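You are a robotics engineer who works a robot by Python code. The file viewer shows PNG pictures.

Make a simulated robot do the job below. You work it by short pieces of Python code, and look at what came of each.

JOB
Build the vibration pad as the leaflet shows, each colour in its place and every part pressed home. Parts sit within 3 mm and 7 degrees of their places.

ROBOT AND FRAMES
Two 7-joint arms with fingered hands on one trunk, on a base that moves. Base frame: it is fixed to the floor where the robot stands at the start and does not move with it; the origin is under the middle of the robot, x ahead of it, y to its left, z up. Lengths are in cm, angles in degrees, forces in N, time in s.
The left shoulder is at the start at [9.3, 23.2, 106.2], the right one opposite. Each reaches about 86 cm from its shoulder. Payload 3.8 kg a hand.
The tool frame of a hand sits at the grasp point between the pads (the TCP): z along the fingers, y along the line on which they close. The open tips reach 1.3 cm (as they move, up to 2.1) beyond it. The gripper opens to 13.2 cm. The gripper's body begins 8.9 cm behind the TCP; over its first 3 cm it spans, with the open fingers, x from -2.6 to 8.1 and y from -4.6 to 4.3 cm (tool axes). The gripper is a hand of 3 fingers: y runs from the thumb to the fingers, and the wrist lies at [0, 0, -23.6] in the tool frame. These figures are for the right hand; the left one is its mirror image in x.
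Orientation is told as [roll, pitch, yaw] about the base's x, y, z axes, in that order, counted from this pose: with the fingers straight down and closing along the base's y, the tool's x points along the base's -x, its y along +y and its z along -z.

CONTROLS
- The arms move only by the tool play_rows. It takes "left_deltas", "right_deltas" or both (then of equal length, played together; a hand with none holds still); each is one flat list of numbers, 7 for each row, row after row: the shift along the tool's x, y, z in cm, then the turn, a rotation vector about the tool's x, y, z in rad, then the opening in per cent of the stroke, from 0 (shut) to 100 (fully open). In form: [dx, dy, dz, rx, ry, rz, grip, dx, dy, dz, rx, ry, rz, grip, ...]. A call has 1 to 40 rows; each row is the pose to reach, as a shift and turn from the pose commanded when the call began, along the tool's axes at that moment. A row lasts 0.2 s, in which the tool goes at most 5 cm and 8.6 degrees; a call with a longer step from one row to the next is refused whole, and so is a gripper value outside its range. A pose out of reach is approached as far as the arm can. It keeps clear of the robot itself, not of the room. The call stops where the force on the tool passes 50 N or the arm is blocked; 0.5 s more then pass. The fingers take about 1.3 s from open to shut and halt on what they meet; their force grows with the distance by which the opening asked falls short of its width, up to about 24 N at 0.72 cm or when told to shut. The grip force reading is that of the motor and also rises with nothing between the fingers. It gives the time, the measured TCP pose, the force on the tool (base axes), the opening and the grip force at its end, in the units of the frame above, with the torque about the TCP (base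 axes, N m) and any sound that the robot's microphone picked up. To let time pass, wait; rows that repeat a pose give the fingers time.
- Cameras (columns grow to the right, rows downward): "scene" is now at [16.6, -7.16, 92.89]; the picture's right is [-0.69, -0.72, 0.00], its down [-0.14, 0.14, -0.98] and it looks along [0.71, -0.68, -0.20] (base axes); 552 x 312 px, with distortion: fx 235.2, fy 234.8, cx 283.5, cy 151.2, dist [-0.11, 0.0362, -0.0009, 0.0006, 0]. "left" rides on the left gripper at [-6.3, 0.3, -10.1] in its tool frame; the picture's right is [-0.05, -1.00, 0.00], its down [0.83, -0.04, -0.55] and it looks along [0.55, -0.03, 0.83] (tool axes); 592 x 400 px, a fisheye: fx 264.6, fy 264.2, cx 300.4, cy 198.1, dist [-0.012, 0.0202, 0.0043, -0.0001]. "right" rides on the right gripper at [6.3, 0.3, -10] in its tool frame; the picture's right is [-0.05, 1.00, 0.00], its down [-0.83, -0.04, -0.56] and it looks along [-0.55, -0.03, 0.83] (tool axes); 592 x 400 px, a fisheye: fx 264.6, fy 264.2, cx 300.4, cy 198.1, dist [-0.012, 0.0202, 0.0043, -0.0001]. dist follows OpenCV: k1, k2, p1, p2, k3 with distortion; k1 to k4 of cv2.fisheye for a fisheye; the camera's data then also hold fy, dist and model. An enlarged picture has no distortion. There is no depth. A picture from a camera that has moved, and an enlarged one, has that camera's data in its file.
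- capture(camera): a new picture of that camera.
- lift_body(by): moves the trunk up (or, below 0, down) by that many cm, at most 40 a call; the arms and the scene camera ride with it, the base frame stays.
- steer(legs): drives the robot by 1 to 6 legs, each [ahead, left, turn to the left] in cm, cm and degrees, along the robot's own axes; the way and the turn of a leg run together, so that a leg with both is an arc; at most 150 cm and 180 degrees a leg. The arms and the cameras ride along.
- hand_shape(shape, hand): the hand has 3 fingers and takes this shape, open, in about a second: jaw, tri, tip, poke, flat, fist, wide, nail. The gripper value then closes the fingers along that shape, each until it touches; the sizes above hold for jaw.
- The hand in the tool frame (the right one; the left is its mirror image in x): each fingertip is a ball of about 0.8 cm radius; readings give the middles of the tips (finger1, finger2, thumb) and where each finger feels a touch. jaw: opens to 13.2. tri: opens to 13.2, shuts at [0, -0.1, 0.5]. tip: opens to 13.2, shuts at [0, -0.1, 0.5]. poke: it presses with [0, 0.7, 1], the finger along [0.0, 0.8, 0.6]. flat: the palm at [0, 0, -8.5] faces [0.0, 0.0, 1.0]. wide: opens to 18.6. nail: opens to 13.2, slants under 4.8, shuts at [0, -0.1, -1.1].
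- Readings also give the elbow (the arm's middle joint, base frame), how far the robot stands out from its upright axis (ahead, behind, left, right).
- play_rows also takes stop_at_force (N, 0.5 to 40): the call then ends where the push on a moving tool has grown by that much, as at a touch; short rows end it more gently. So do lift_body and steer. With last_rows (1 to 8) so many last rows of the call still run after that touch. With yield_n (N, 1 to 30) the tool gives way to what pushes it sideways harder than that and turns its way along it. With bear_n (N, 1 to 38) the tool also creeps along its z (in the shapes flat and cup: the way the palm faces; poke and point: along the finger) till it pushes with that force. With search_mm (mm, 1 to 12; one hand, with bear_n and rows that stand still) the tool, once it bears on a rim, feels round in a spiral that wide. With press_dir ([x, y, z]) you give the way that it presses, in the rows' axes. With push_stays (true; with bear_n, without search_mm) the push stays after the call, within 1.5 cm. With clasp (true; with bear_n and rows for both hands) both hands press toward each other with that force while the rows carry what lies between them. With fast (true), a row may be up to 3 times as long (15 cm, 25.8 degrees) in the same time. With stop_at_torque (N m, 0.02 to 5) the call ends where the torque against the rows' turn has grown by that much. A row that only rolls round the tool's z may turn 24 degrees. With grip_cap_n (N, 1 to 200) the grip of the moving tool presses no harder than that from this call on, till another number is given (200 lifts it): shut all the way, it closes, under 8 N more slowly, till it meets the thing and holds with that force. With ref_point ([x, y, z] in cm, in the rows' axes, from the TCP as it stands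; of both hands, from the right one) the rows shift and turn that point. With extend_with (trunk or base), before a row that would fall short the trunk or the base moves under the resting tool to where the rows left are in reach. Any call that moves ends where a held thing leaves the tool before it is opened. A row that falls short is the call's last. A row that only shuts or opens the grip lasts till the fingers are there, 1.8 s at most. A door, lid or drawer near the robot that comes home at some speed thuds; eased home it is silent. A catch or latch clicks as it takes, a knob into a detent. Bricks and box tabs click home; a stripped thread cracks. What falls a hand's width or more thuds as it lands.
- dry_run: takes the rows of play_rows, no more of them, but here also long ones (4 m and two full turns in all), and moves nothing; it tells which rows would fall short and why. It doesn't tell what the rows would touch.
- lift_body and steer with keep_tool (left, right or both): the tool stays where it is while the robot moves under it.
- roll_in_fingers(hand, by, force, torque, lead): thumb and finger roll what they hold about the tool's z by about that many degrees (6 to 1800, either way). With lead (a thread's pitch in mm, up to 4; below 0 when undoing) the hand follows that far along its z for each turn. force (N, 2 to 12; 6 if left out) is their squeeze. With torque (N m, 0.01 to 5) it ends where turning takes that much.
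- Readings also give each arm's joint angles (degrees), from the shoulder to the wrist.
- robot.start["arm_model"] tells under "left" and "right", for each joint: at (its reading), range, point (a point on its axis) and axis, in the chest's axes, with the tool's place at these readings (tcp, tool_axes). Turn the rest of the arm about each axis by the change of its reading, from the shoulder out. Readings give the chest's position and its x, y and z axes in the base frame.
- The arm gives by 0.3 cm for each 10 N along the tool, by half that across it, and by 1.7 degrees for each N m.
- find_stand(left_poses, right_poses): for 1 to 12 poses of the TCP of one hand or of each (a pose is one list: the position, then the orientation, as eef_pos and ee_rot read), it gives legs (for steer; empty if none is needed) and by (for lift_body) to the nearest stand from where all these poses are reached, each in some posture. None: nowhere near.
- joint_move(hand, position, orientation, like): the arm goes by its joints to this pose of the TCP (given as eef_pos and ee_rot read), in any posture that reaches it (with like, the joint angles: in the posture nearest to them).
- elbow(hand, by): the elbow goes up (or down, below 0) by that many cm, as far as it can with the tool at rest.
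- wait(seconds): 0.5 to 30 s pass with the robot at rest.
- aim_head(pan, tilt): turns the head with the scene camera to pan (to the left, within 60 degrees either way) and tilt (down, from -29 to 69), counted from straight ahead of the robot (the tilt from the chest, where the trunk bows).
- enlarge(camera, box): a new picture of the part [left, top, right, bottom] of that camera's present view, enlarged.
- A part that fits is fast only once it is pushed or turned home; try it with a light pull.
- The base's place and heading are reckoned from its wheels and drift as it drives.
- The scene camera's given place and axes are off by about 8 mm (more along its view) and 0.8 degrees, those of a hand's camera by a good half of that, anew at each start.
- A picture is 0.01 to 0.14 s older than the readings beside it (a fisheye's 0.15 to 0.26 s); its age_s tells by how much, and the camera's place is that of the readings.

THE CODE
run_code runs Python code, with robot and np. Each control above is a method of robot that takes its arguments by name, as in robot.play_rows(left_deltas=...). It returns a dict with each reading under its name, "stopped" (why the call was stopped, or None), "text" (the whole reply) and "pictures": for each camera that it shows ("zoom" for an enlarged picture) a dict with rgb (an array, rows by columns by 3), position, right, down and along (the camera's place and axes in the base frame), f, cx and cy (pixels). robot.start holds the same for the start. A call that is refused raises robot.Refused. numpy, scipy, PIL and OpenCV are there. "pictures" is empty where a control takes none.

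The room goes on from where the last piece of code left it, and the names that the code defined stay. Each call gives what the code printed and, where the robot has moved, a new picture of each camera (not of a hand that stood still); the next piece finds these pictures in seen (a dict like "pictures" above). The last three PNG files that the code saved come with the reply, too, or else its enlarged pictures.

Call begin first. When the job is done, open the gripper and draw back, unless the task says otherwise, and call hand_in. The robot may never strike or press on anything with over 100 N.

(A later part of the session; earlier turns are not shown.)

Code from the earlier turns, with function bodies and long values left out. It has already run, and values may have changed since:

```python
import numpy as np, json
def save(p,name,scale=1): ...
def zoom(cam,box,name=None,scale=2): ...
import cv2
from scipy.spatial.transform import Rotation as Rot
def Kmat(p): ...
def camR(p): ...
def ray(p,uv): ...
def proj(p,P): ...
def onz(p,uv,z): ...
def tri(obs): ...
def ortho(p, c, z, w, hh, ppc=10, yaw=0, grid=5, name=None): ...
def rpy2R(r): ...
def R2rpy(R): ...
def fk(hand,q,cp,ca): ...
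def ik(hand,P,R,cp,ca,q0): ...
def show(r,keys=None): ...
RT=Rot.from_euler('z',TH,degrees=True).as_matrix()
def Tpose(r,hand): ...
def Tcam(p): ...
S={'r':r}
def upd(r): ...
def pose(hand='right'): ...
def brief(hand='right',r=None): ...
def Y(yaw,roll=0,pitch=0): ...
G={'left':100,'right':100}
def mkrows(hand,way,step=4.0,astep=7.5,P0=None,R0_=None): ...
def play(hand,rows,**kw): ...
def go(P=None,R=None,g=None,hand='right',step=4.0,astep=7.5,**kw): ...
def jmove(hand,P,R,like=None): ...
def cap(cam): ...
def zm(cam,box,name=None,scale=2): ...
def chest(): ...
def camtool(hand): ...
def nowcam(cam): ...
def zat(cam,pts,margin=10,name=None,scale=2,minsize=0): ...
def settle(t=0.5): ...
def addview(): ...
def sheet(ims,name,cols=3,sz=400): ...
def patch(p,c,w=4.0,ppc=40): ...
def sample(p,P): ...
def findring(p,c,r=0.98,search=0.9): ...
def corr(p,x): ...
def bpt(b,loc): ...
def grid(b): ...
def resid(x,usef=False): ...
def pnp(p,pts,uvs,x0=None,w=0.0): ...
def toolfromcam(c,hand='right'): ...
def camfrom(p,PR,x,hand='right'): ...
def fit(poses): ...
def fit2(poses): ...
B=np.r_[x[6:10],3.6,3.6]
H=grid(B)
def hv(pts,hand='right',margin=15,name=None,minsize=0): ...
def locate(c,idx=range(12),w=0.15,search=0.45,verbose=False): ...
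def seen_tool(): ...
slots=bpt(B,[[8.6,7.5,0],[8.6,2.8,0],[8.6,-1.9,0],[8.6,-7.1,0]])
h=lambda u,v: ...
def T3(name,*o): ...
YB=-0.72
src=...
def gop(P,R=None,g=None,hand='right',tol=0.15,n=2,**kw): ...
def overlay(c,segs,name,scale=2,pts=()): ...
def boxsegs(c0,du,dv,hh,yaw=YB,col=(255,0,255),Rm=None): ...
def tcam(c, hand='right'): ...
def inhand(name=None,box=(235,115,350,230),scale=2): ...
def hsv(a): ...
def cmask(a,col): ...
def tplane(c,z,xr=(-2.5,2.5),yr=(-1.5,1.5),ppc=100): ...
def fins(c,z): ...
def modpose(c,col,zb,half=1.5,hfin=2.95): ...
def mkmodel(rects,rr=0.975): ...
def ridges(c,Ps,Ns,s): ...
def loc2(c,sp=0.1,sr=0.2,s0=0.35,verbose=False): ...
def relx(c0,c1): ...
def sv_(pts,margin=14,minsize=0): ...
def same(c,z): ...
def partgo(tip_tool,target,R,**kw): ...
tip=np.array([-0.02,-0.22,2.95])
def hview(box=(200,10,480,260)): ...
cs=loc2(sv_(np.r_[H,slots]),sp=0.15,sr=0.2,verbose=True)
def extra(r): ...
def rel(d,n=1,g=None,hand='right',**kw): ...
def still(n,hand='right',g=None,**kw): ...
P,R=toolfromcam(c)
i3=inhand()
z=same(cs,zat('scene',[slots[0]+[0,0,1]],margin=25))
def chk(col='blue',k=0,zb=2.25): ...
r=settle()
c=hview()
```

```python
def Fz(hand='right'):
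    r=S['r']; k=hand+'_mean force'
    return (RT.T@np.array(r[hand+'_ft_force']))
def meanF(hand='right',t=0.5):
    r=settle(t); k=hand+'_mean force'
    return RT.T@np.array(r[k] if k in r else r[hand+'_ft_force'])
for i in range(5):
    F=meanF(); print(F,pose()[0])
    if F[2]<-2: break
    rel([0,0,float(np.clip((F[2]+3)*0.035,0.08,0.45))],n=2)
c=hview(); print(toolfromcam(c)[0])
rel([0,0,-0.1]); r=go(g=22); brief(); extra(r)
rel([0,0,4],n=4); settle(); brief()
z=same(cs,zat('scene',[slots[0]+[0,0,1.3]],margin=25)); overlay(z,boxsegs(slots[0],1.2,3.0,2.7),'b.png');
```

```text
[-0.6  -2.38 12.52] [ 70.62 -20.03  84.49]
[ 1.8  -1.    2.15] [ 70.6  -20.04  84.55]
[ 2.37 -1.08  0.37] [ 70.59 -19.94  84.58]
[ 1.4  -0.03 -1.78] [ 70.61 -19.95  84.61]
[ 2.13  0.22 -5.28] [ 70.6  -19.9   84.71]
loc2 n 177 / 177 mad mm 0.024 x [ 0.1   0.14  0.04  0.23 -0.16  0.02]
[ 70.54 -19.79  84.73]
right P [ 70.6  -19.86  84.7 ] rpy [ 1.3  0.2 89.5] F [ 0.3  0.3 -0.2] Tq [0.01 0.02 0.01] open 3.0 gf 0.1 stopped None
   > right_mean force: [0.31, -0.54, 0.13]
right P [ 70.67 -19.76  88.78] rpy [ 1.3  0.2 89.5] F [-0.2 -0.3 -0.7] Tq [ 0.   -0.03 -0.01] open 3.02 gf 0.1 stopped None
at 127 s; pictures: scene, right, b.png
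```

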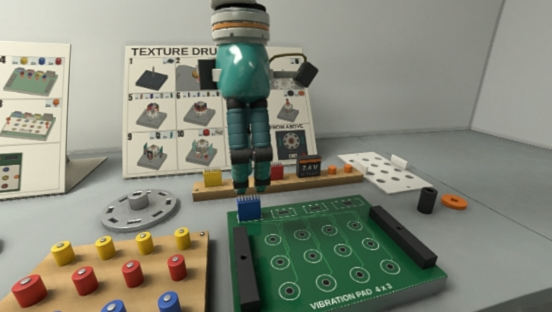

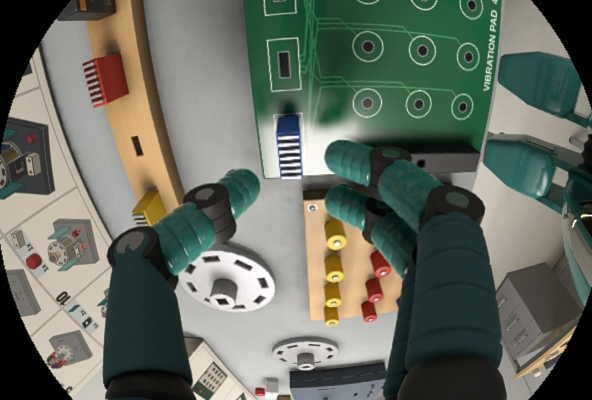

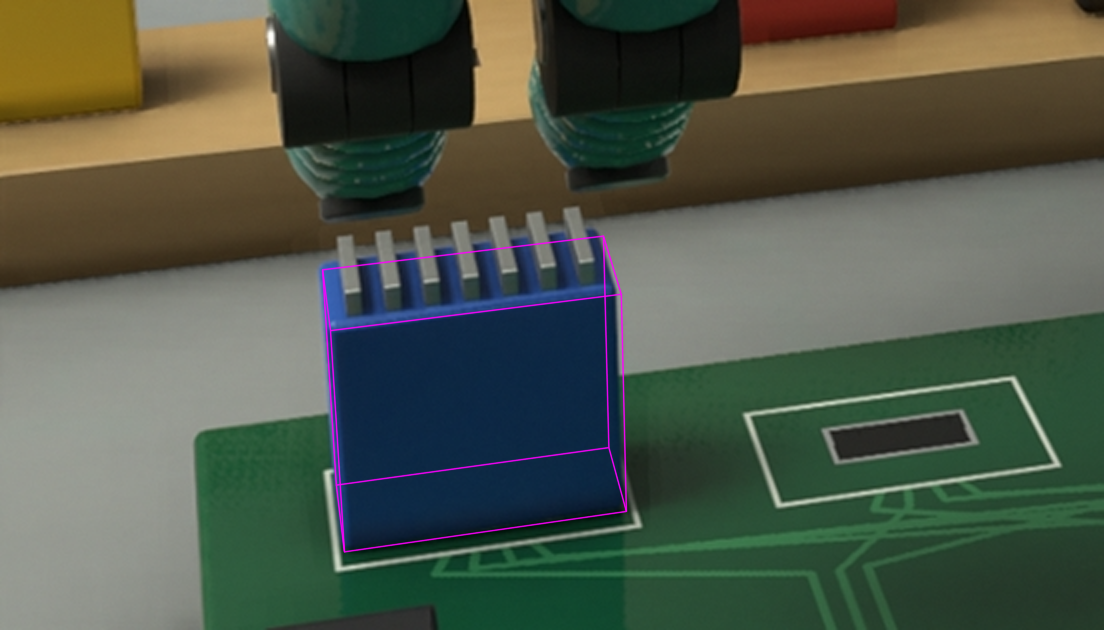

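```python
def modpick(col,half=1.5,zg=84.15,g=24,hov=87.5):
    P,R=pose(); go([P[0],P[1],max(P[2],89.5)],g=g)
    go(np.r_[src[col],89.5],Y(90+YB),step=2.5); go(np.r_[src[col],hov],Y(90+YB),step=1); settle()
    P,R=pose(); c=inhand(box=(225,90,360,235)); bot,top,yw=modpose(c,col,P[2]-81.8,half)
    d=R@(bot-[0,-0.1,0]); print('correct',d[:2]); assert np.abs(d[:2]).max()<0.5
    r=go([P[0]+d[0],P[1]+d[1],zg],None,step=1,stop_at_force=6); settle(); brief()
    P,R=pose(); i0=inhand(); bot,top,yw=modpose(i0,col,P[2]-81.8,half)
    d=R@(bot-[0,-0.1,0])
    if np.abs(d[:2]).max()>0.13:
        rel([d[0],d[1],0]); settle(); i0=inhand(); bot,top,yw=modpose(i0,col,P[2]-81.8,half)
    zb=P[2]-81.8
    r=go(g=0,grip_cap_n=24); r=settle(); brief(); extra(r)
    r=rel([0,0,2.0],n=7,stop_at_force=12); r=settle(); brief()
    i2=inhand(); out=modpose(i2,col,zb-0.05,half); sheet([i0,i2],'a.png',2,400)
    return out
bot,top,yw=modpick('red')
```

```text
bottom edge x 1.44 y -0.52..0.60 fins 7 [-0.06  0.05  1.08] pitch -0.4025411454904542
  bot [-0.06  0.05  5.63] top [-0.06  0.05  2.68] yaw -0.25
correct [-0.1   0.08]
right P [ 82.23 -26.    84.23] rpy [-0.4 -0.2 89. ] F [-0.2  0.7  0.9] Tq [-0.01  0.01  0.  ] open 3.4 gf 0.1 stopped None
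bottom edge x 1.56 y -0.78..0.40 fins 7 [ 0.03 -0.19  1.07] pitch -0.4058403474416643
  bot [ 0.06 -0.18  2.43] top [ 0.03 -0.19 -0.52] yaw -0.44
right P [ 82.23 -26.01  84.23] rpy [-0.5 -0.2 89. ] F [ 0.4  0.5 -0.4] Tq [ 0.01  0.02 -0.01] open 1.0 gf 24.0 stopped None
   > right_mean force: [-0.1, -0.2, 0.42] | right_touch: [[1.18, 0.71, 0.42], [-1.09, 0.62, 0.48], [-0.07, -0.73, 0.29]]
right P [ 82.09 -25.94  86.05] rpy [-0.5 -0.2 89. ] F [ 0.3  0.2 -0.2] Tq [-0.03 -0.   -0.02] open 1.0 gf 24.4 stopped None
bottom edge x 1.47 y -0.74..0.26 fins 7 [ 0.   -0.05  1.08] pitch -0.40864545068450764
  bot [-0.03 -0.3   2.38] top [ 0.   -0.05 -0.57] yaw 2.43
at 137 s; pictures: scene, right, a.png
```

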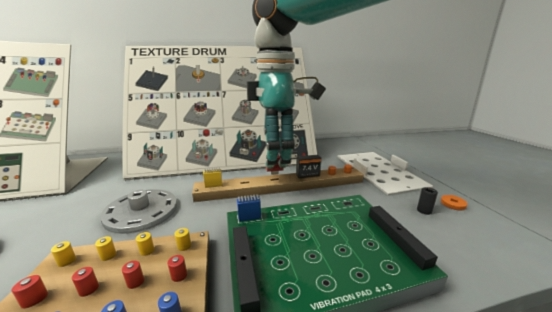

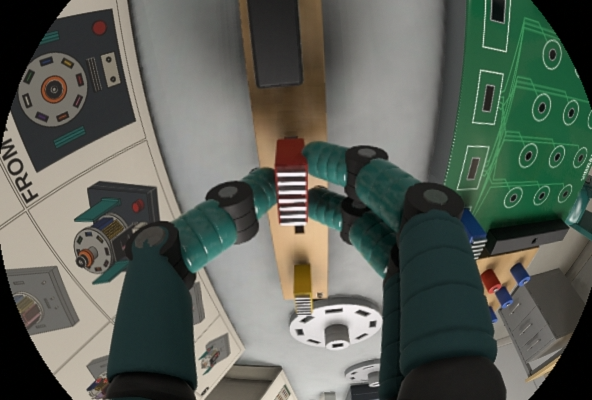

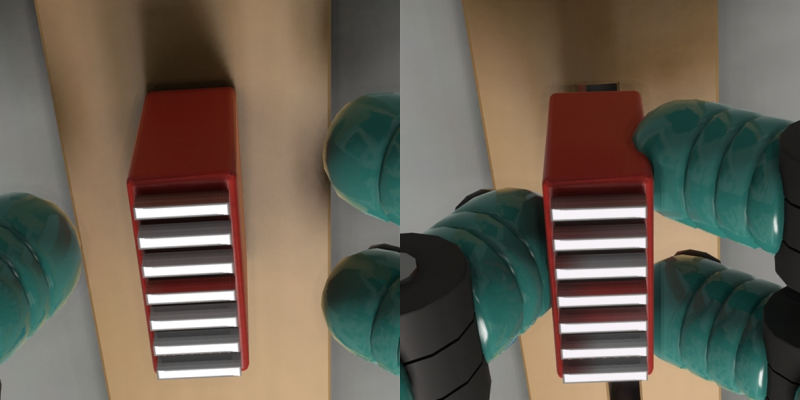

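```python
def modpose(c,col,zb,half=1.5,hfin=2.95,hth=0.6):
    a,xs,ys=tplane(c,zb,(0,3.4),(-1.5,1.5)); m=cv2.morphologyEx(cmask(a,col).astype(np.uint8),cv2.MORPH_OPEN,np.ones((7,7),np.uint8))
    n,lab,st,ce=cv2.connectedComponentsWithStats(m); i=1+st[1:,4].argmax(); m=lab==i
    r0=np.where(m.sum(1)>50)[0][0]; row=np.where(m[r0+10])[0]; yl,yr=ys[row[0]],ys[row[-1]]
    F=fins(c,zb-hfin); print('bottom edge x %.2f y %.2f..%.2f'%(xs[r0],yl,yr),'fins',len(F),F.mean(0) if len(F) else None,'pitch',np.diff(F[:,0]).mean().round(4) if len(F)>1 else None)
    sl=np.polyfit(F[:,0],F[:,1],1)[0] if len(F)>2 else 0
    yc=(yl+yr)/2 if abs(yr-yl-2*hth)<0.1 else yl+hth
    bot=np.array([xs[r0]-half,yc-sl*half,zb]); top=np.r_[F[:,:2].mean(0),zb-hfin] if len(F)==7 else bot-[0,0,hfin]
    print('  bot',bot,'top',top,'yaw',np.degrees(sl).round(2)); return bot,top,np.degrees(sl)
def partframe(bot,top,yw):
    z=(bot-top)/np.linalg.norm(bot-top); x=np.array([1,np.tan(np.radians(yw)),0]); x-=z*(x@z); x/=np.linalg.norm(x)
    return np.c_[x,np.cross(z,x),z]
def servo(tip,target,Rp,tol=0.04,n=5,view=None):
    for i in range(n):
        settle(); c=(view or hview)(); assert c['n']>40
        P,R=toolfromcam(c); e=np.asarray(target)-(P+R@tip); dr=Rot.from_matrix(Rp@R.T).as_rotvec()
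        print('  err mm',(e*10).round(2),'rot',np.degrees(dr).round(2))
        if np.abs(e[:2]).max()<tol and abs(e[2])<0.25 and np.degrees(np.linalg.norm(dr))<0.8: return P,R
        if i==n-1: return P,R
        if np.degrees(np.linalg.norm(dr))<0.6: dr=0*dr
        Rn=Rot.from_rotvec(dr).as_matrix()@R; dP=(np.asarray(target)-Rn@tip)-P
        if abs(e[2])<0.2: dP[2]=0
        play('right',[np.r_[R.T@dP,R.T@dr,G['right']]])
def modplace(k,bot,top,yw,peg=0.9,gap=0.35):
    global tip
    Rpt=partframe(bot,top,yw); Rp=Y(90+B[3])@Rpt.T; tip=bot+Rpt[:,2]*peg
    P,R=pose(); go([P[0],P[1],89.8]); partgo(tip,slots[k]+[0,0,4.2],Rp,step=2.5); partgo(tip,slots[k]+[0,0,gap],Rp,step=1)
    P,R=servo(tip,slots[k]+[0,0,gap],Rp)
    z=same(cs,zat('scene',[slots[k]+[0,0,1]],margin=25))
    overlay(z,boxsegs(P+R@bot,1.2,3.0,0,Rm=R@Rpt@Y(90).T)+boxsegs(slots[k],0.5,1.5,0,col=(0,255,255)),'b.png')
bot,top,yw=modpose(inhand(),'red',2.27)
modplace(1,bot,top,yw)
```

```text
bottom edge x 1.50 y -0.72..0.02 fins 7 [ 0.08 -0.04  1.07] pitch -0.4034
  bot [ 0.   -0.19  2.27] top [ 0.08 -0.04 -0.68] yaw 2.49
loc2 n 251 / 252 mad mm 0.034 x [ 0.02  0.23  0.1   0.49 -0.24 -0.07]
  err mm [0.17 0.53 0.71] rot [ 0.53  0.04 -0.26]
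loc2 n 255 / 256 mad mm 0.035 x [ 0.01  0.24  0.09  0.48 -0.14 -0.09]
  err mm [0.08 0.54 0.43] rot [ 0.5   0.06 -0.23]
loc2 n 257 / 257 mad mm 0.036 x [ 0.2   0.3   0.21  0.47 -0.16 -0.  ]
  err mm [-0.18 -0.5   0.51] rot [ 0.5   0.04 -0.25]
loc2 n 257 / 257 mad mm 0.036 x [ 0.19  0.31  0.21  0.47 -0.12 -0.08]
  err mm [-0.18 -0.4   0.5 ] rot [ 0.49  0.04 -0.23]
loc2 n 256 / 256 mad mm 0.035 x [ 0.19  0.3   0.21  0.47 -0.12 -0.08]
  err mm [-0.19 -0.39  0.49] rot [ 0.49  0.04 -0.23]
at 144 s; pictures: scene, right, b.png
```

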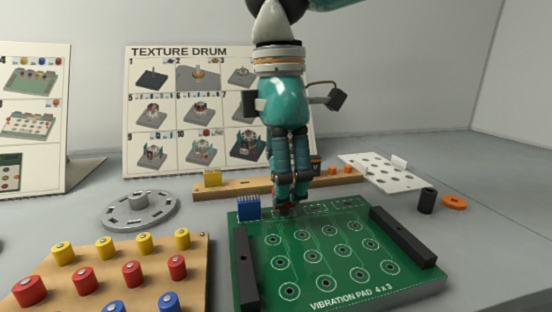

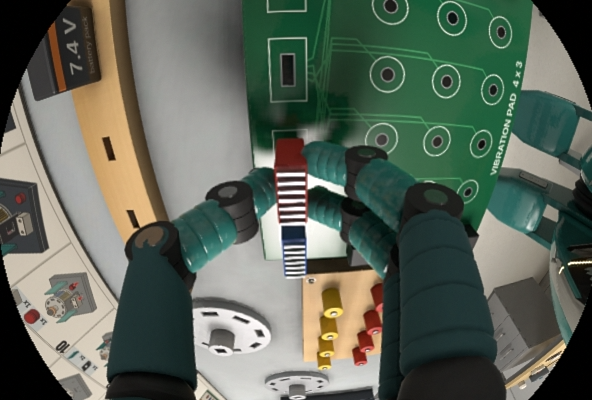

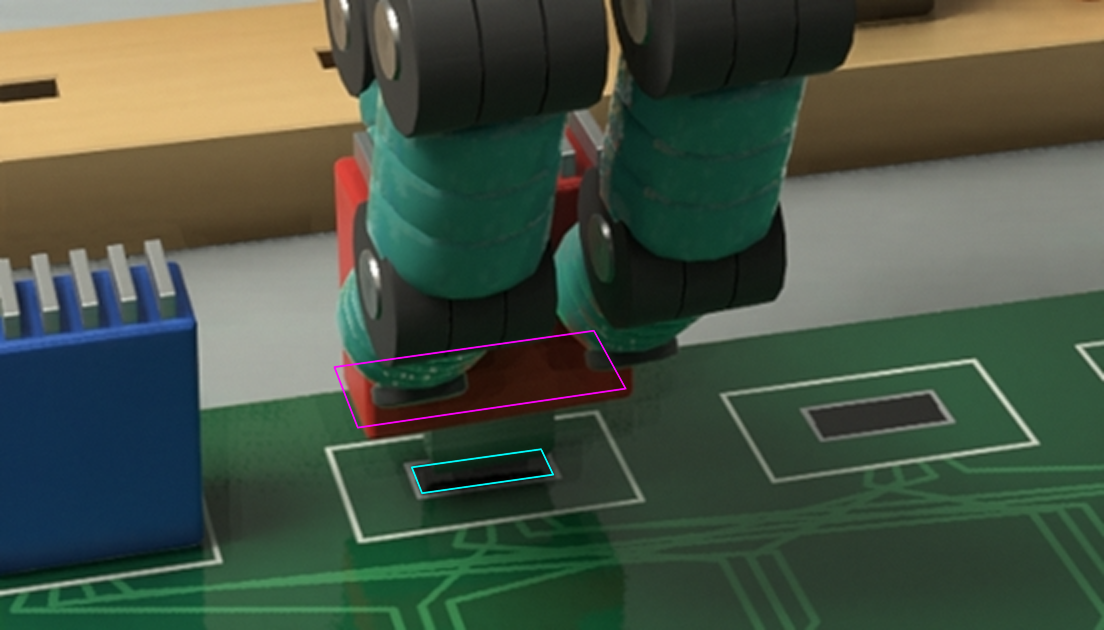

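```python
def depth(target,view=None):
    c=(view or hview)(); P,R=toolfromcam(c); e=P+R@tip-target; print('  tip-target',e,'rpy',R2rpy(R).round(1)); return e
def unload(pull=2.5):
    for i in range(6):
        F=meanF(); print('   F',F,'z',pose()[0][2])
        if F[2]<-pull+0.7: return True
        rel([0,0,float(np.clip((F[2]+pull)*0.04,0.08,0.5))],n=2)
        if i==5: return False
def home(target,f1=5,f2=16,need=-0.15,view=None):
    r=still(6,bear_n=f1); brief(); extra(r); e=depth(target,view)
    if e[2]>need: print('NOT IN'); return False
    r=still(10,bear_n=f2); brief(); extra(r); snap='snap' in r['text'] or 'click' in r['text']; e=depth(target,view)
    return snap
ok=home(slots[1]); print(ok)
z=same(cs,zat('scene',[slots[1]+[0,0,1]],margin=25)); save(z,'b.png',1.5)
```

```text
right P [ 70.68 -24.57  85.28] rpy [ 2.9  1.4 92. ] F [0.9 1.  3.6] Tq [ 0.01 -0.02  0.01] open 0.99 gf 24.1 stopped None
   > right_mean force: [0.38, 0.44, 2.78] | right_touch: [[1.23, 0.65, 0.44], [-1.12, 0.65, 0.48], [0.01, -0.67, 0.4]]
loc2 n 248 / 248 mad mm 0.038 x [ 0.13  0.32  0.1   0.59 -0.23 -0.19]
  tip-target [ 0.03  0.05 -0.12] rpy [ 2.6  2.  92.1]
NOT IN
False
at 146 s; pictures: scene, right, b.png
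```

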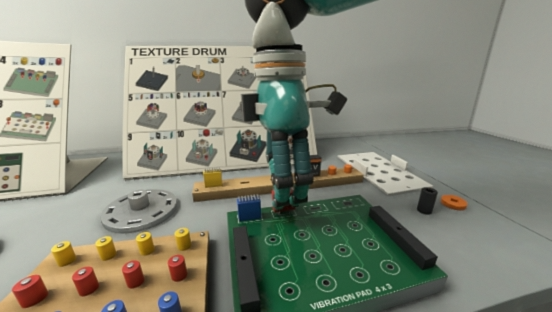

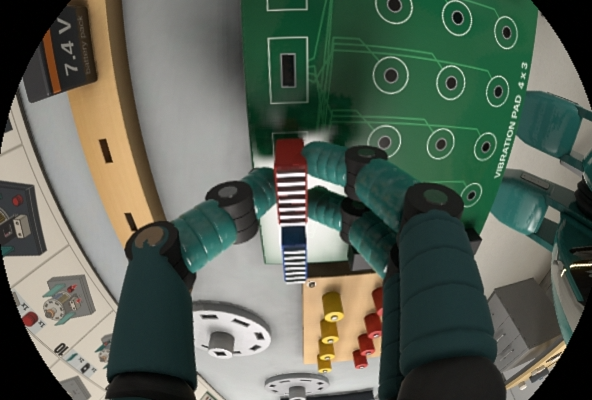

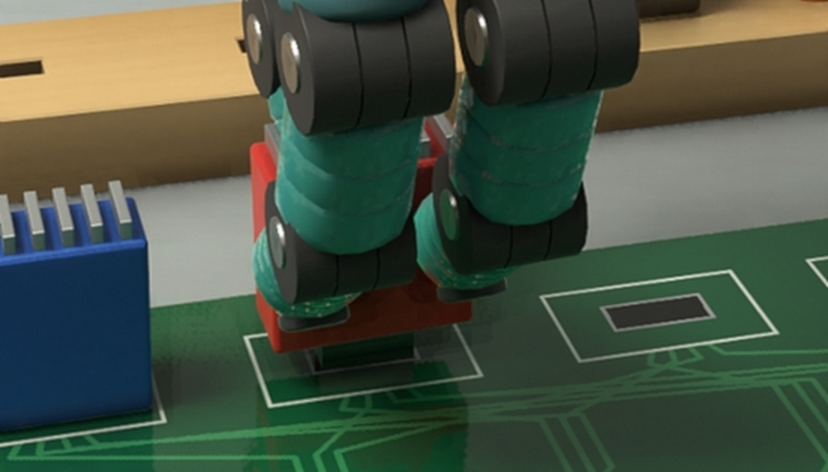

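```python
ok=home(slots[1],f1=8,need=-0.2); print(ok)
z=same(cs,zat('scene',[slots[1]+[0,0,1]],margin=25)); save(z,'b.png',1.5)
```

```text
right P [ 70.69 -24.38  85.06] rpy [ 2.7  1.3 92.1] F [1.3 0.7 7.6] Tq [ 0.02 -0.03 -0.02] open 0.99 gf 23.9 stopped None
   > right_mean force: [0.35, 0.84, 5.75] | right_touch: [[1.19, 0.59, 0.42], [-1.07, 0.55, 0.52], [0.11, -0.7, 0.4]]
loc2 n 248 / 248 mad mm 0.032 x [ 0.08  0.24  0.    0.64 -0.15  0.  ]
  tip-target [ 0.07  0.11 -0.31] rpy [ 2.6  2.  92. ]
right P [ 70.65 -24.44  84.54] rpy [ 2.4  1.5 92. ] F [-0.4 -2.8 15.6] Tq [ 0.04 -0.07  0.01] open 1.01 gf 24.0 stopped None
   > right_mean force: [-0.28, -0.89, 12.94] | right_touch: [[1.18, 0.67, 0.38], [-1.13, 0.52, 0.43], [-0.07, -0.63, 0.4]] | heard: snap
loc2 n 228 / 228 mad mm 0.032 x [ 0.08  0.15  0.05  0.32 -0.04 -0.01]
  tip-target [ 0.01  0.06 -0.89] rpy [ 2.4  1.8 92. ]
True
at 150 s; pictures: scene, right, b.png
```

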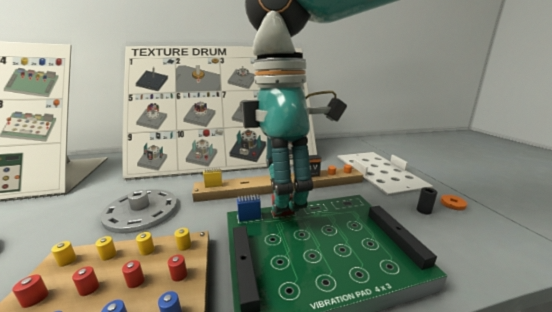

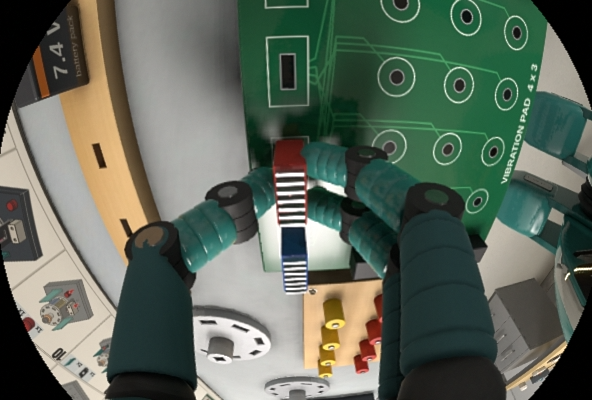

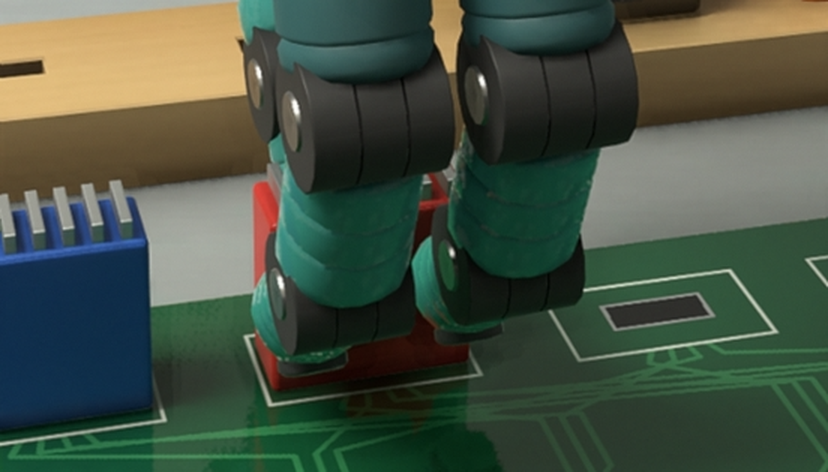

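```python
def release(g=22,up=4.5):
    ok=unload(); print('holds',ok); rel([0,0,-0.08]); r=go(g=g); extra(r); r=rel([0,0,up],n=5,stop_at_force=8); settle(); brief()
release()
z=same(cs,zat('scene',[slots[1]+[0,0,1.3]],margin=25)); overlay(z,boxsegs(slots[1],1.2,3.0,2.7),'b.png',scale=1.5);
bot,top,yw=modpick('yellow')
```

```text
F [-0.12 -1.84 15.05] z 84.54
   F [0.24 0.24 5.34] z 84.59
   F [ 1.77  1.85 -0.92] z 84.6
   F [ 2.15  2.56 -2.53] z 84.61
holds True
   > right_mean force: [1.06, 0.73, -0.04]
right P [ 70.7  -24.69  89.02] rpy [ 2.8  1.6 91.9] F [-0.6 -0.2  0. ] Tq [ 0.03  0.01 -0.05] open 2.89 gf 0.1 stopped None
bottom edge x 1.54 y -0.76..0.47 fins 7 [ 0.06 -0.17  1.06] pitch -0.4007
  bot [ 0.04 -0.15  5.57] top [ 0.06 -0.17  2.62] yaw 0.21
correct [ 0.1  -0.06]
right P [ 82.48 -15.15  84.21] rpy [-0.4  0.2 89.6] F [-0.9  0.1 -0.2] Tq [ 0.02 -0.02  0.01] open 3.17 gf 0.1 stopped None
bottom edge x 1.48 y -0.59..0.65 fins 7 [-0.02  0.    1.06] pitch -0.4037
  bot [-0.02  0.02  2.41] top [-0.02  0.   -0.54] yaw 0.26
right P [ 82.47 -15.15  84.21] rpy [-0.5  0.2 89.4] F [ 0.1  0.1 -0.5] Tq [ 0.03 -0.01 -0.01] open 0.94 gf 24.5 stopped None
   > right_mean force: [-0.25, 0.1, -0.4] | right_touch: [[1.16, 0.76, 0.53], [-1.14, 0.72, 0.54], [0.03, -0.49, 0.46]]
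right P [ 82.45 -15.17  86.26] rpy [-0.4  0.2 89.6] F [-0.7  0.7 -0.1] Tq [ 0.03 -0.01 -0.01] open 0.95 gf 24.2 stopped None
bottom edge x 1.45 y -0.63..0.62 fins 7 [-0.03  0.11  1.06] pitch -0.4067
  bot [-0.05 -0.04  2.36] top [-0.03  0.11 -0.59] yaw 1.32
at 168 s; pictures: scene, right, b.png, a.png
```

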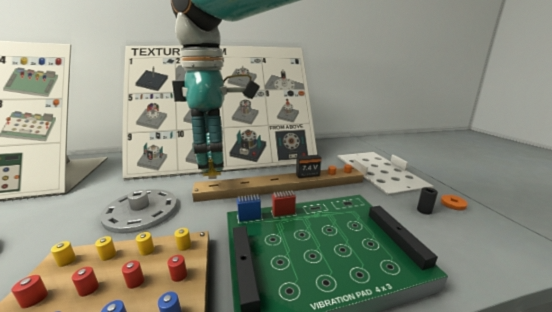

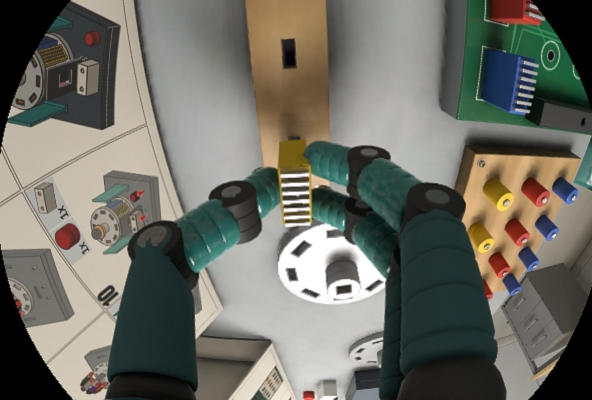

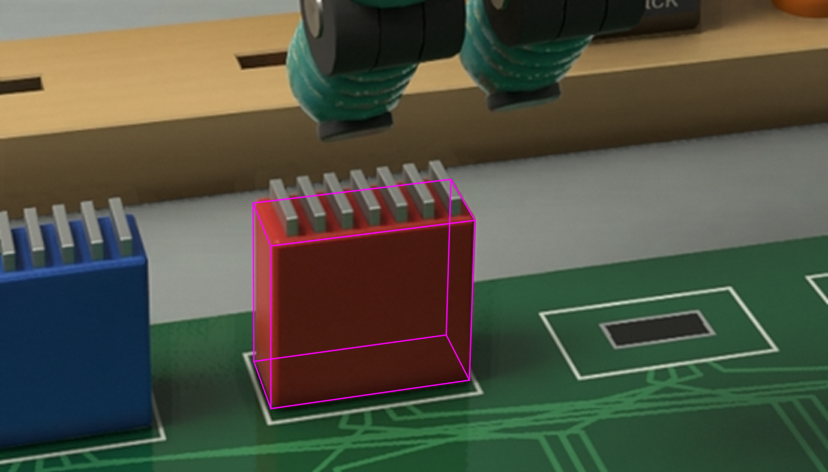

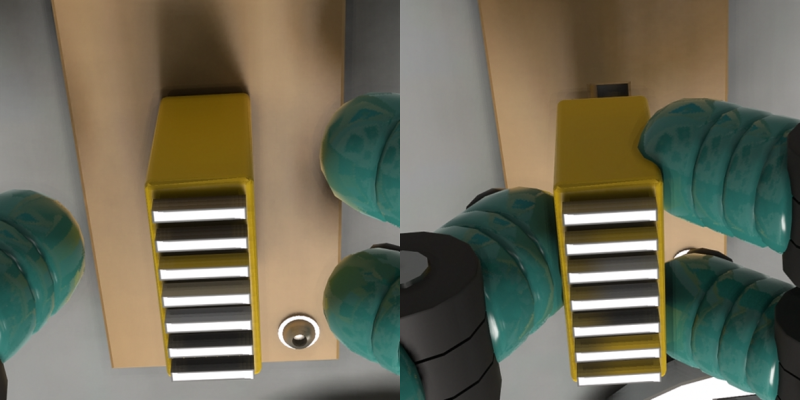

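```python
modplace(2,bot,top,yw)
ok=home(slots[2],f1=8,need=-0.2); print(ok)
if ok:
    release()
    z=same(cs,zat('scene',[slots[2]+[0,0,1.3]],margin=25)); overlay(z,boxsegs(slots[2],1.2,3.0,2.7),'c.png',scale=1.5);
```

```text
loc2 n 195 / 195 mad mm 0.041 x [ 0.15  0.25  0.21  0.46 -0.17 -0.01]
  err mm [ 1.09 -0.83 -0.  ] rot [0.35 0.27 0.08]
loc2 n 191 / 191 mad mm 0.043 x [ 0.13  0.14  0.09  0.47 -0.17 -0.01]
  err mm [-0.72 -0.24 -0.07] rot [0.36 0.27 0.08]
loc2 n 192 / 192 mad mm 0.04 x [ 0.11  0.16  0.08  0.49 -0.16 -0.01]
  err mm [0.54 0.38 0.11] rot [0.39 0.26 0.07]
loc2 n 192 / 193 mad mm 0.04 x [ 0.08  0.13  0.05  0.48 -0.18 -0.  ]
  err mm [ 0.29 -0.48  0.11] rot [0.37 0.27 0.09]
loc2 n 188 / 188 mad mm 0.04 x [ 0.13  0.28 -0.05  0.31 -0.14 -0.13]
  err mm [-0.4   0.64  0.27] rot [0.4  0.22 0.07]
right P [ 70.76 -29.28  85.14] rpy [ 2.5  0.4 90.6] F [-0.7 -0.4  7.5] Tq [0.01 0.03 0.  ] open 0.93 gf 24.4 stopped None
   > right_mean force: [-0.05, -0.26, 4.45] | right_touch: [[1.21, 0.82, 0.42], [-1.14, 0.72, 0.55], [0.05, -0.57, 0.4]]
loc2 n 187 / 192 mad mm 0.039 x [ 0.1   0.16 -0.02  0.29 -0.07  0.06]
  tip-target [ 0.01 -0.01 -0.3 ] rpy [ 2.5  0.7 90.5]
right P [ 70.65 -29.28  84.56] rpy [ 2.4  0.2 90.5] F [-0.  -1.2 16.9] Tq [0.01 0.04 0.  ] open 1.01 gf 24.1 stopped None
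   > right_mean force: [-0.54, -0.47, 12.54] | right_touch: [[1.18, 0.67, 0.42], [-1.09, 0.7, 0.43], [-0.05, -0.66, 0.31]] | heard: snap
loc2 n 193 / 201 mad mm 0.038 x [ 0.02  0.19  0.04  0.44 -0.05  0.01]
  tip-target [-0.01  0.02 -0.93] rpy [ 2.4  0.6 90.5]
True
   F [-0.54 -1.23 16.09] z 84.56
   F [0.88 0.38 5.52] z 84.61
   F [ 0.65  2.66 -1.04] z 84.72
   F [ 0.42  0.89 -0.73] z 84.72
   F [-0.29  0.92 -2.64] z 84.73
holds True
   > right_mean force: [0.43, 0.13, -0.01]
right P [ 70.55 -29.45  89.24] rpy [ 2.7  0.3 90.4] F [ 0.4 -0.2 -0.4] Tq [0.01 0.   0.01] open 2.99 gf 0.0 stopped None
at 189 s; pictures: scene, right, b.png, c.png
```

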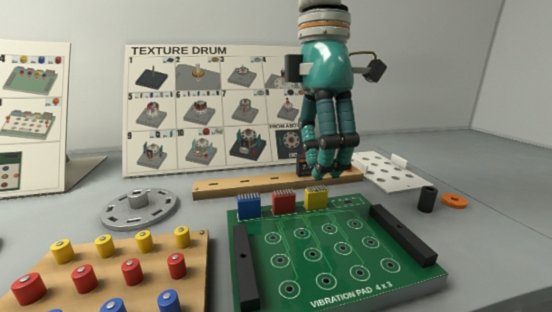

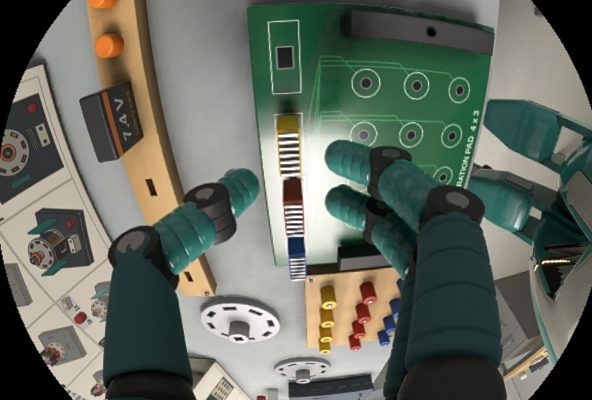

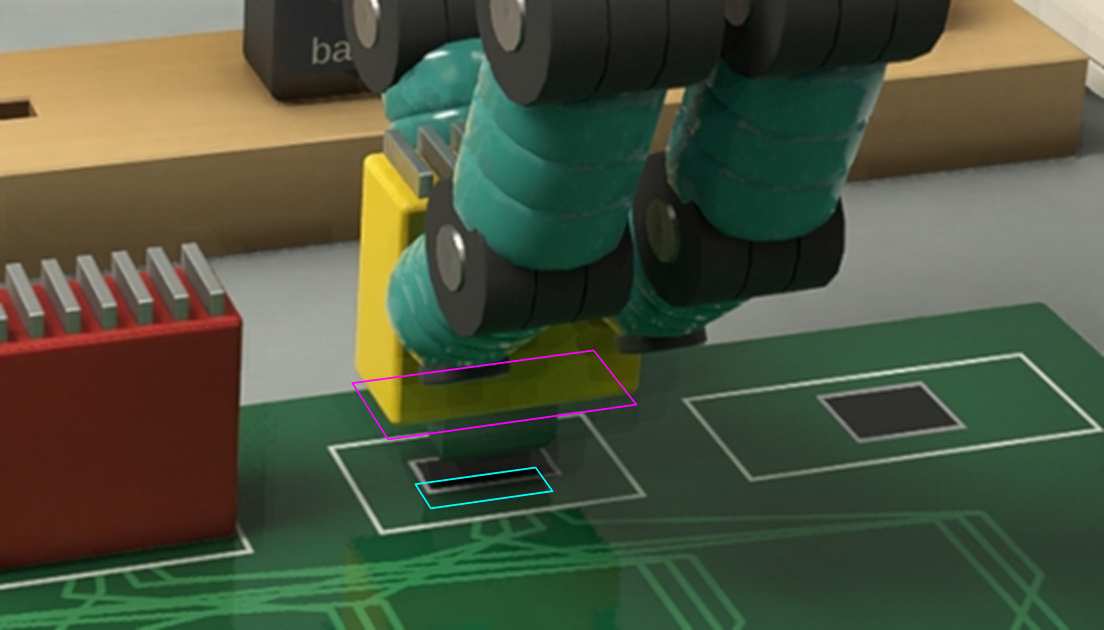

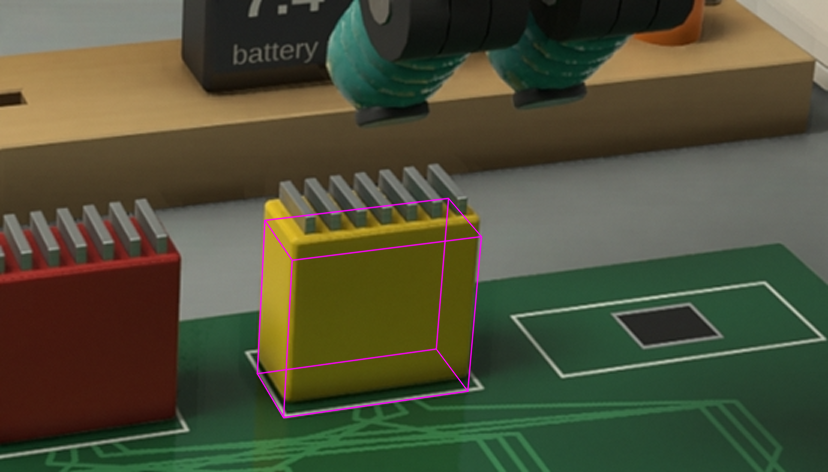

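```python
def sview(pts,margin=25,verbose=False):
    global cs
    cs=loc2(sv_(np.r_[H,slots]),sp=0.2,sr=0.3,verbose=verbose)
    return same(cs,zat('scene',pts,margin=margin))
def toolbox(bot,hx,hy,hh,Rpt=np.eye(3),col=(255,0,255)):
    k=np.array([[1,1],[1,-1],[-1,-1],[-1,1],[1,1]])*[hx,hy]
    lo=np.c_[k,np.zeros(5)]@Rpt.T+bot; hi=np.c_[k,np.full(5,-hh)]@Rpt.T+bot
    return [(lo,col),(hi,col)]+[(np.array([lo[i],hi[i]]),col) for i in range(4)]
P,R=pose(); go([P[0],P[1],90],g=28)
go(np.r_[src['batt']+[0.12,0],90],Y(90+YB),step=2.5); go(np.r_[src['batt']+[0.12,0],87.6],Y(90+YB),step=1); settle(); brief()
P,R=pose(); c=inhand(box=(215,75,375,235)); overlay(c,toolbox(np.array([0,0,P[2]-81.8]),2.2,0.9,3.7),'a.png');
```

```text
right P [ 82.17 -32.53  87.5 ] rpy [-0.1 -0.1 89.3] F [ 0.1  0.2 -0.1] Tq [ 0.01  0.01 -0.02] open 3.72 gf 0.0 stopped None
at 193 s; pictures: scene, right, a.png
```

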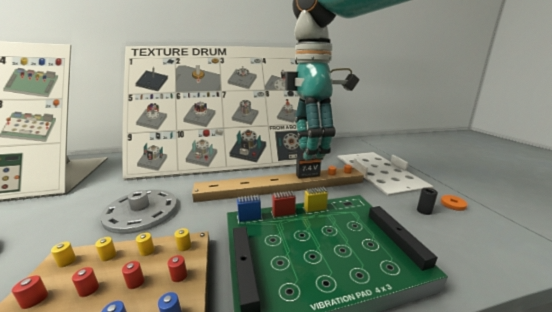

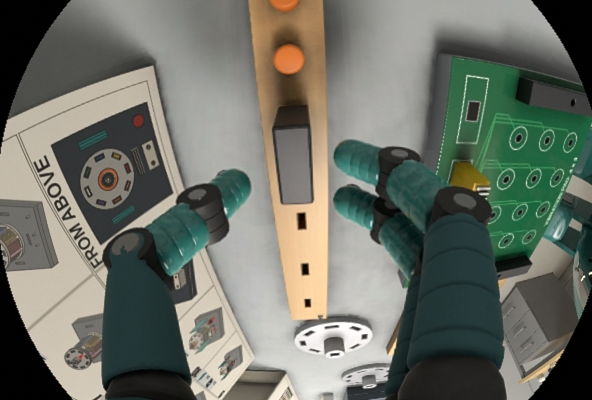

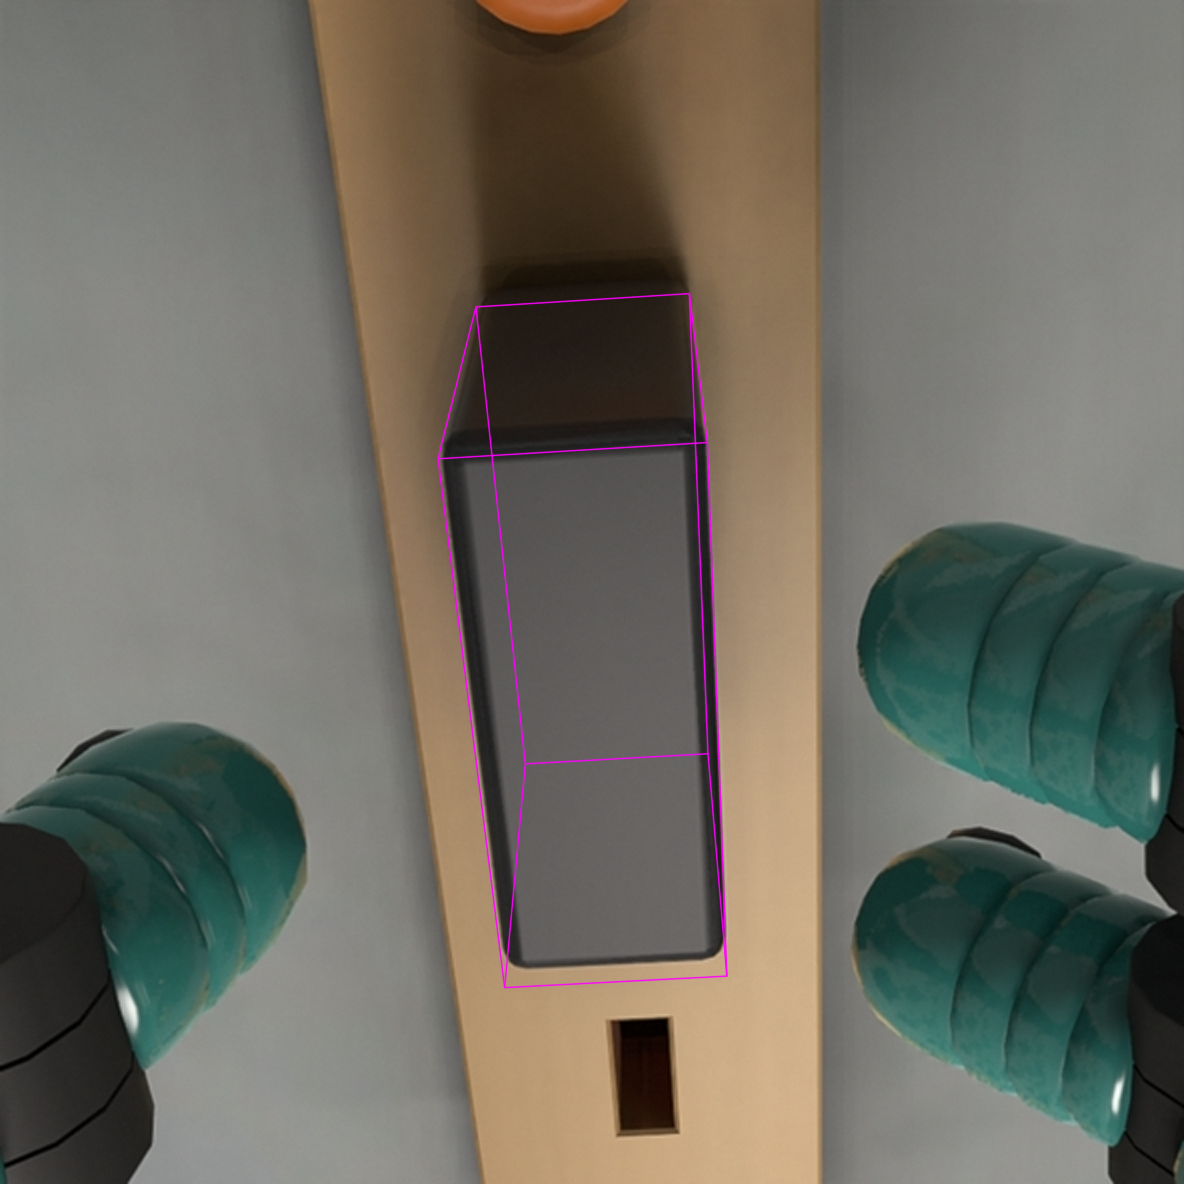

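```python
P,R=pose(); r=go([P[0],P[1]-0.08,84.5],None,step=1,stop_at_force=6); settle(); brief()
P,R=pose(); zb=P[2]-81.8; BX=(215,95,375,255)
i0=inhand(box=BX); a0=overlay(i0,toolbox(np.array([0,0,zb]),2.2,0.9,3.7),None,scale=1)
r=go(g=0,grip_cap_n=24); r=settle(); brief(); extra(r)
r=rel([0,0,2.2],n=7,stop_at_force=12); r=settle(); brief()
i2=inhand(box=BX); a2=overlay(i2,toolbox(np.array([0,0,zb]),2.2,0.9,3.7),None,scale=1)
sheet([a0,a2],'a.png',2,592)
z=sview([np.r_[src['batt'],84]],25); save(z,'b.png',1.5)
```

```text
right P [ 82.23 -32.53  84.56] rpy [-0.1 -0.1 89.3] F [-1.2 -1.  -0.4] Tq [-0.01 -0.01 -0.03] open 3.72 gf 0.1 stopped None
right P [ 82.23 -32.54  84.55] rpy [-0.1 -0.1 89.3] F [ 0.2 -0.6 -0.3] Tq [-0.03  0.01  0.01] open 1.42 gf 23.7 stopped None
   > right_mean force: [0.02, -0.02, -0.39] | right_touch: [[1.04, 0.98, 0.5], [-1.15, 1.05, 0.47], [-0.06, -0.83, 0.33]]
right P [ 82.31 -32.44  86.59] rpy [-0.1 -0.1 89.3] F [ 0.  -0.5 -0.1] Tq [ 0.04  0.01 -0.01] open 1.42 gf 23.8 stopped None
at 200 s; pictures: scene, right, a.png, b.png
```

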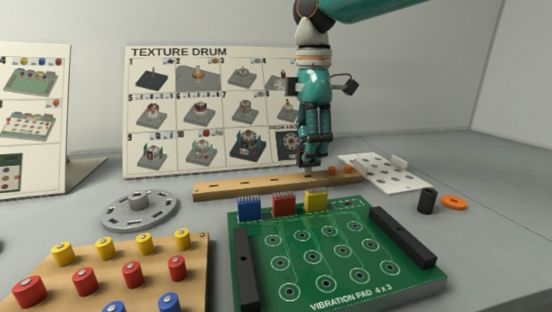

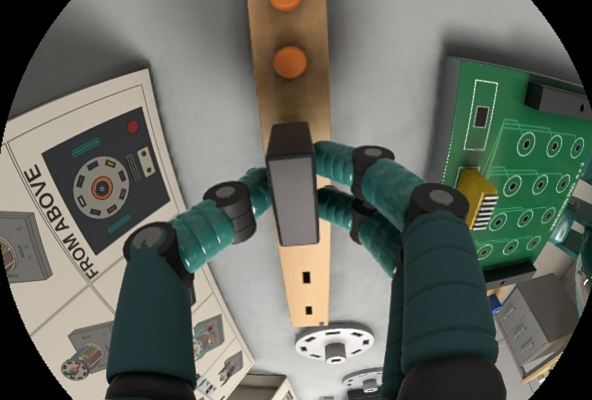

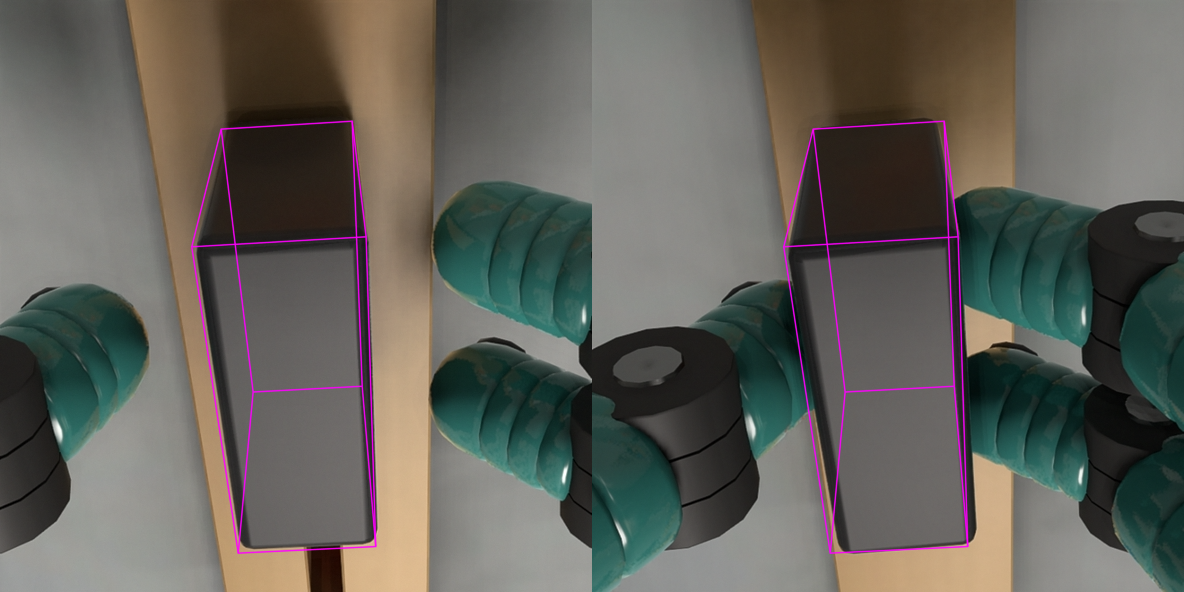

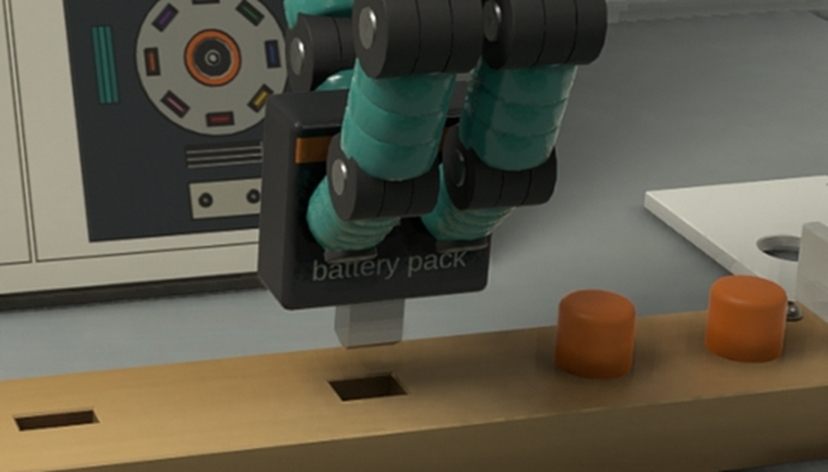

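```python
bot=np.array([0.02,-0.03,zb-0.04]); top=np.array([0.02,0.05,zb-3.74]); yw=-0.85
Rpt=partframe(bot,top,yw); Rp=Y(90+B[3])@Rpt.T; tip=bot+Rpt[:,2]*1.1
P,R=pose(); go([P[0],P[1],90.5]); partgo(tip,slots[3]+[0,0,4.2],Rp,step=2.5); partgo(tip,slots[3]+[0,0,0.4],Rp,step=1)
hv2=lambda:hview((300,10,540,300))
P,R=servo(tip,slots[3]+[0,0,0.4],Rp,tol=0.06,view=hv2)
z=sview([slots[3]+[0,0,1]],25,True)
overlay(z,boxsegs(P+R@bot,1.8,4.4,0,Rm=R@Rpt@Y(90).T)+boxsegs(slots[3],0.9,1.3,0,col=(0,255,255))+boxsegs(P+R@tip,0.8,1.2,0,col=(255,255,0)),'b.png');
```

```text
loc2 n 104 / 109 mad mm 0.073 x [ 0.13  0.23  0.05  0.35 -0.05 -0.05]
  err mm [ 1.24 -2.   -1.1 ] rot [ 0.25 -0.02  0.03]
loc2 n 97 / 105 mad mm 0.075 x [ 0.1   0.2   0.02  0.33 -0.05  0.02]
  err mm [-0.08  0.51 -0.79] rot [ 0.23 -0.06  0.09]
loc2 n 343 / 343 mad mm 0.042 x [ 0.01  0.01 -0.02  0.02 -0.03  0.02]
at 205 s; pictures: scene, right, b.png
```

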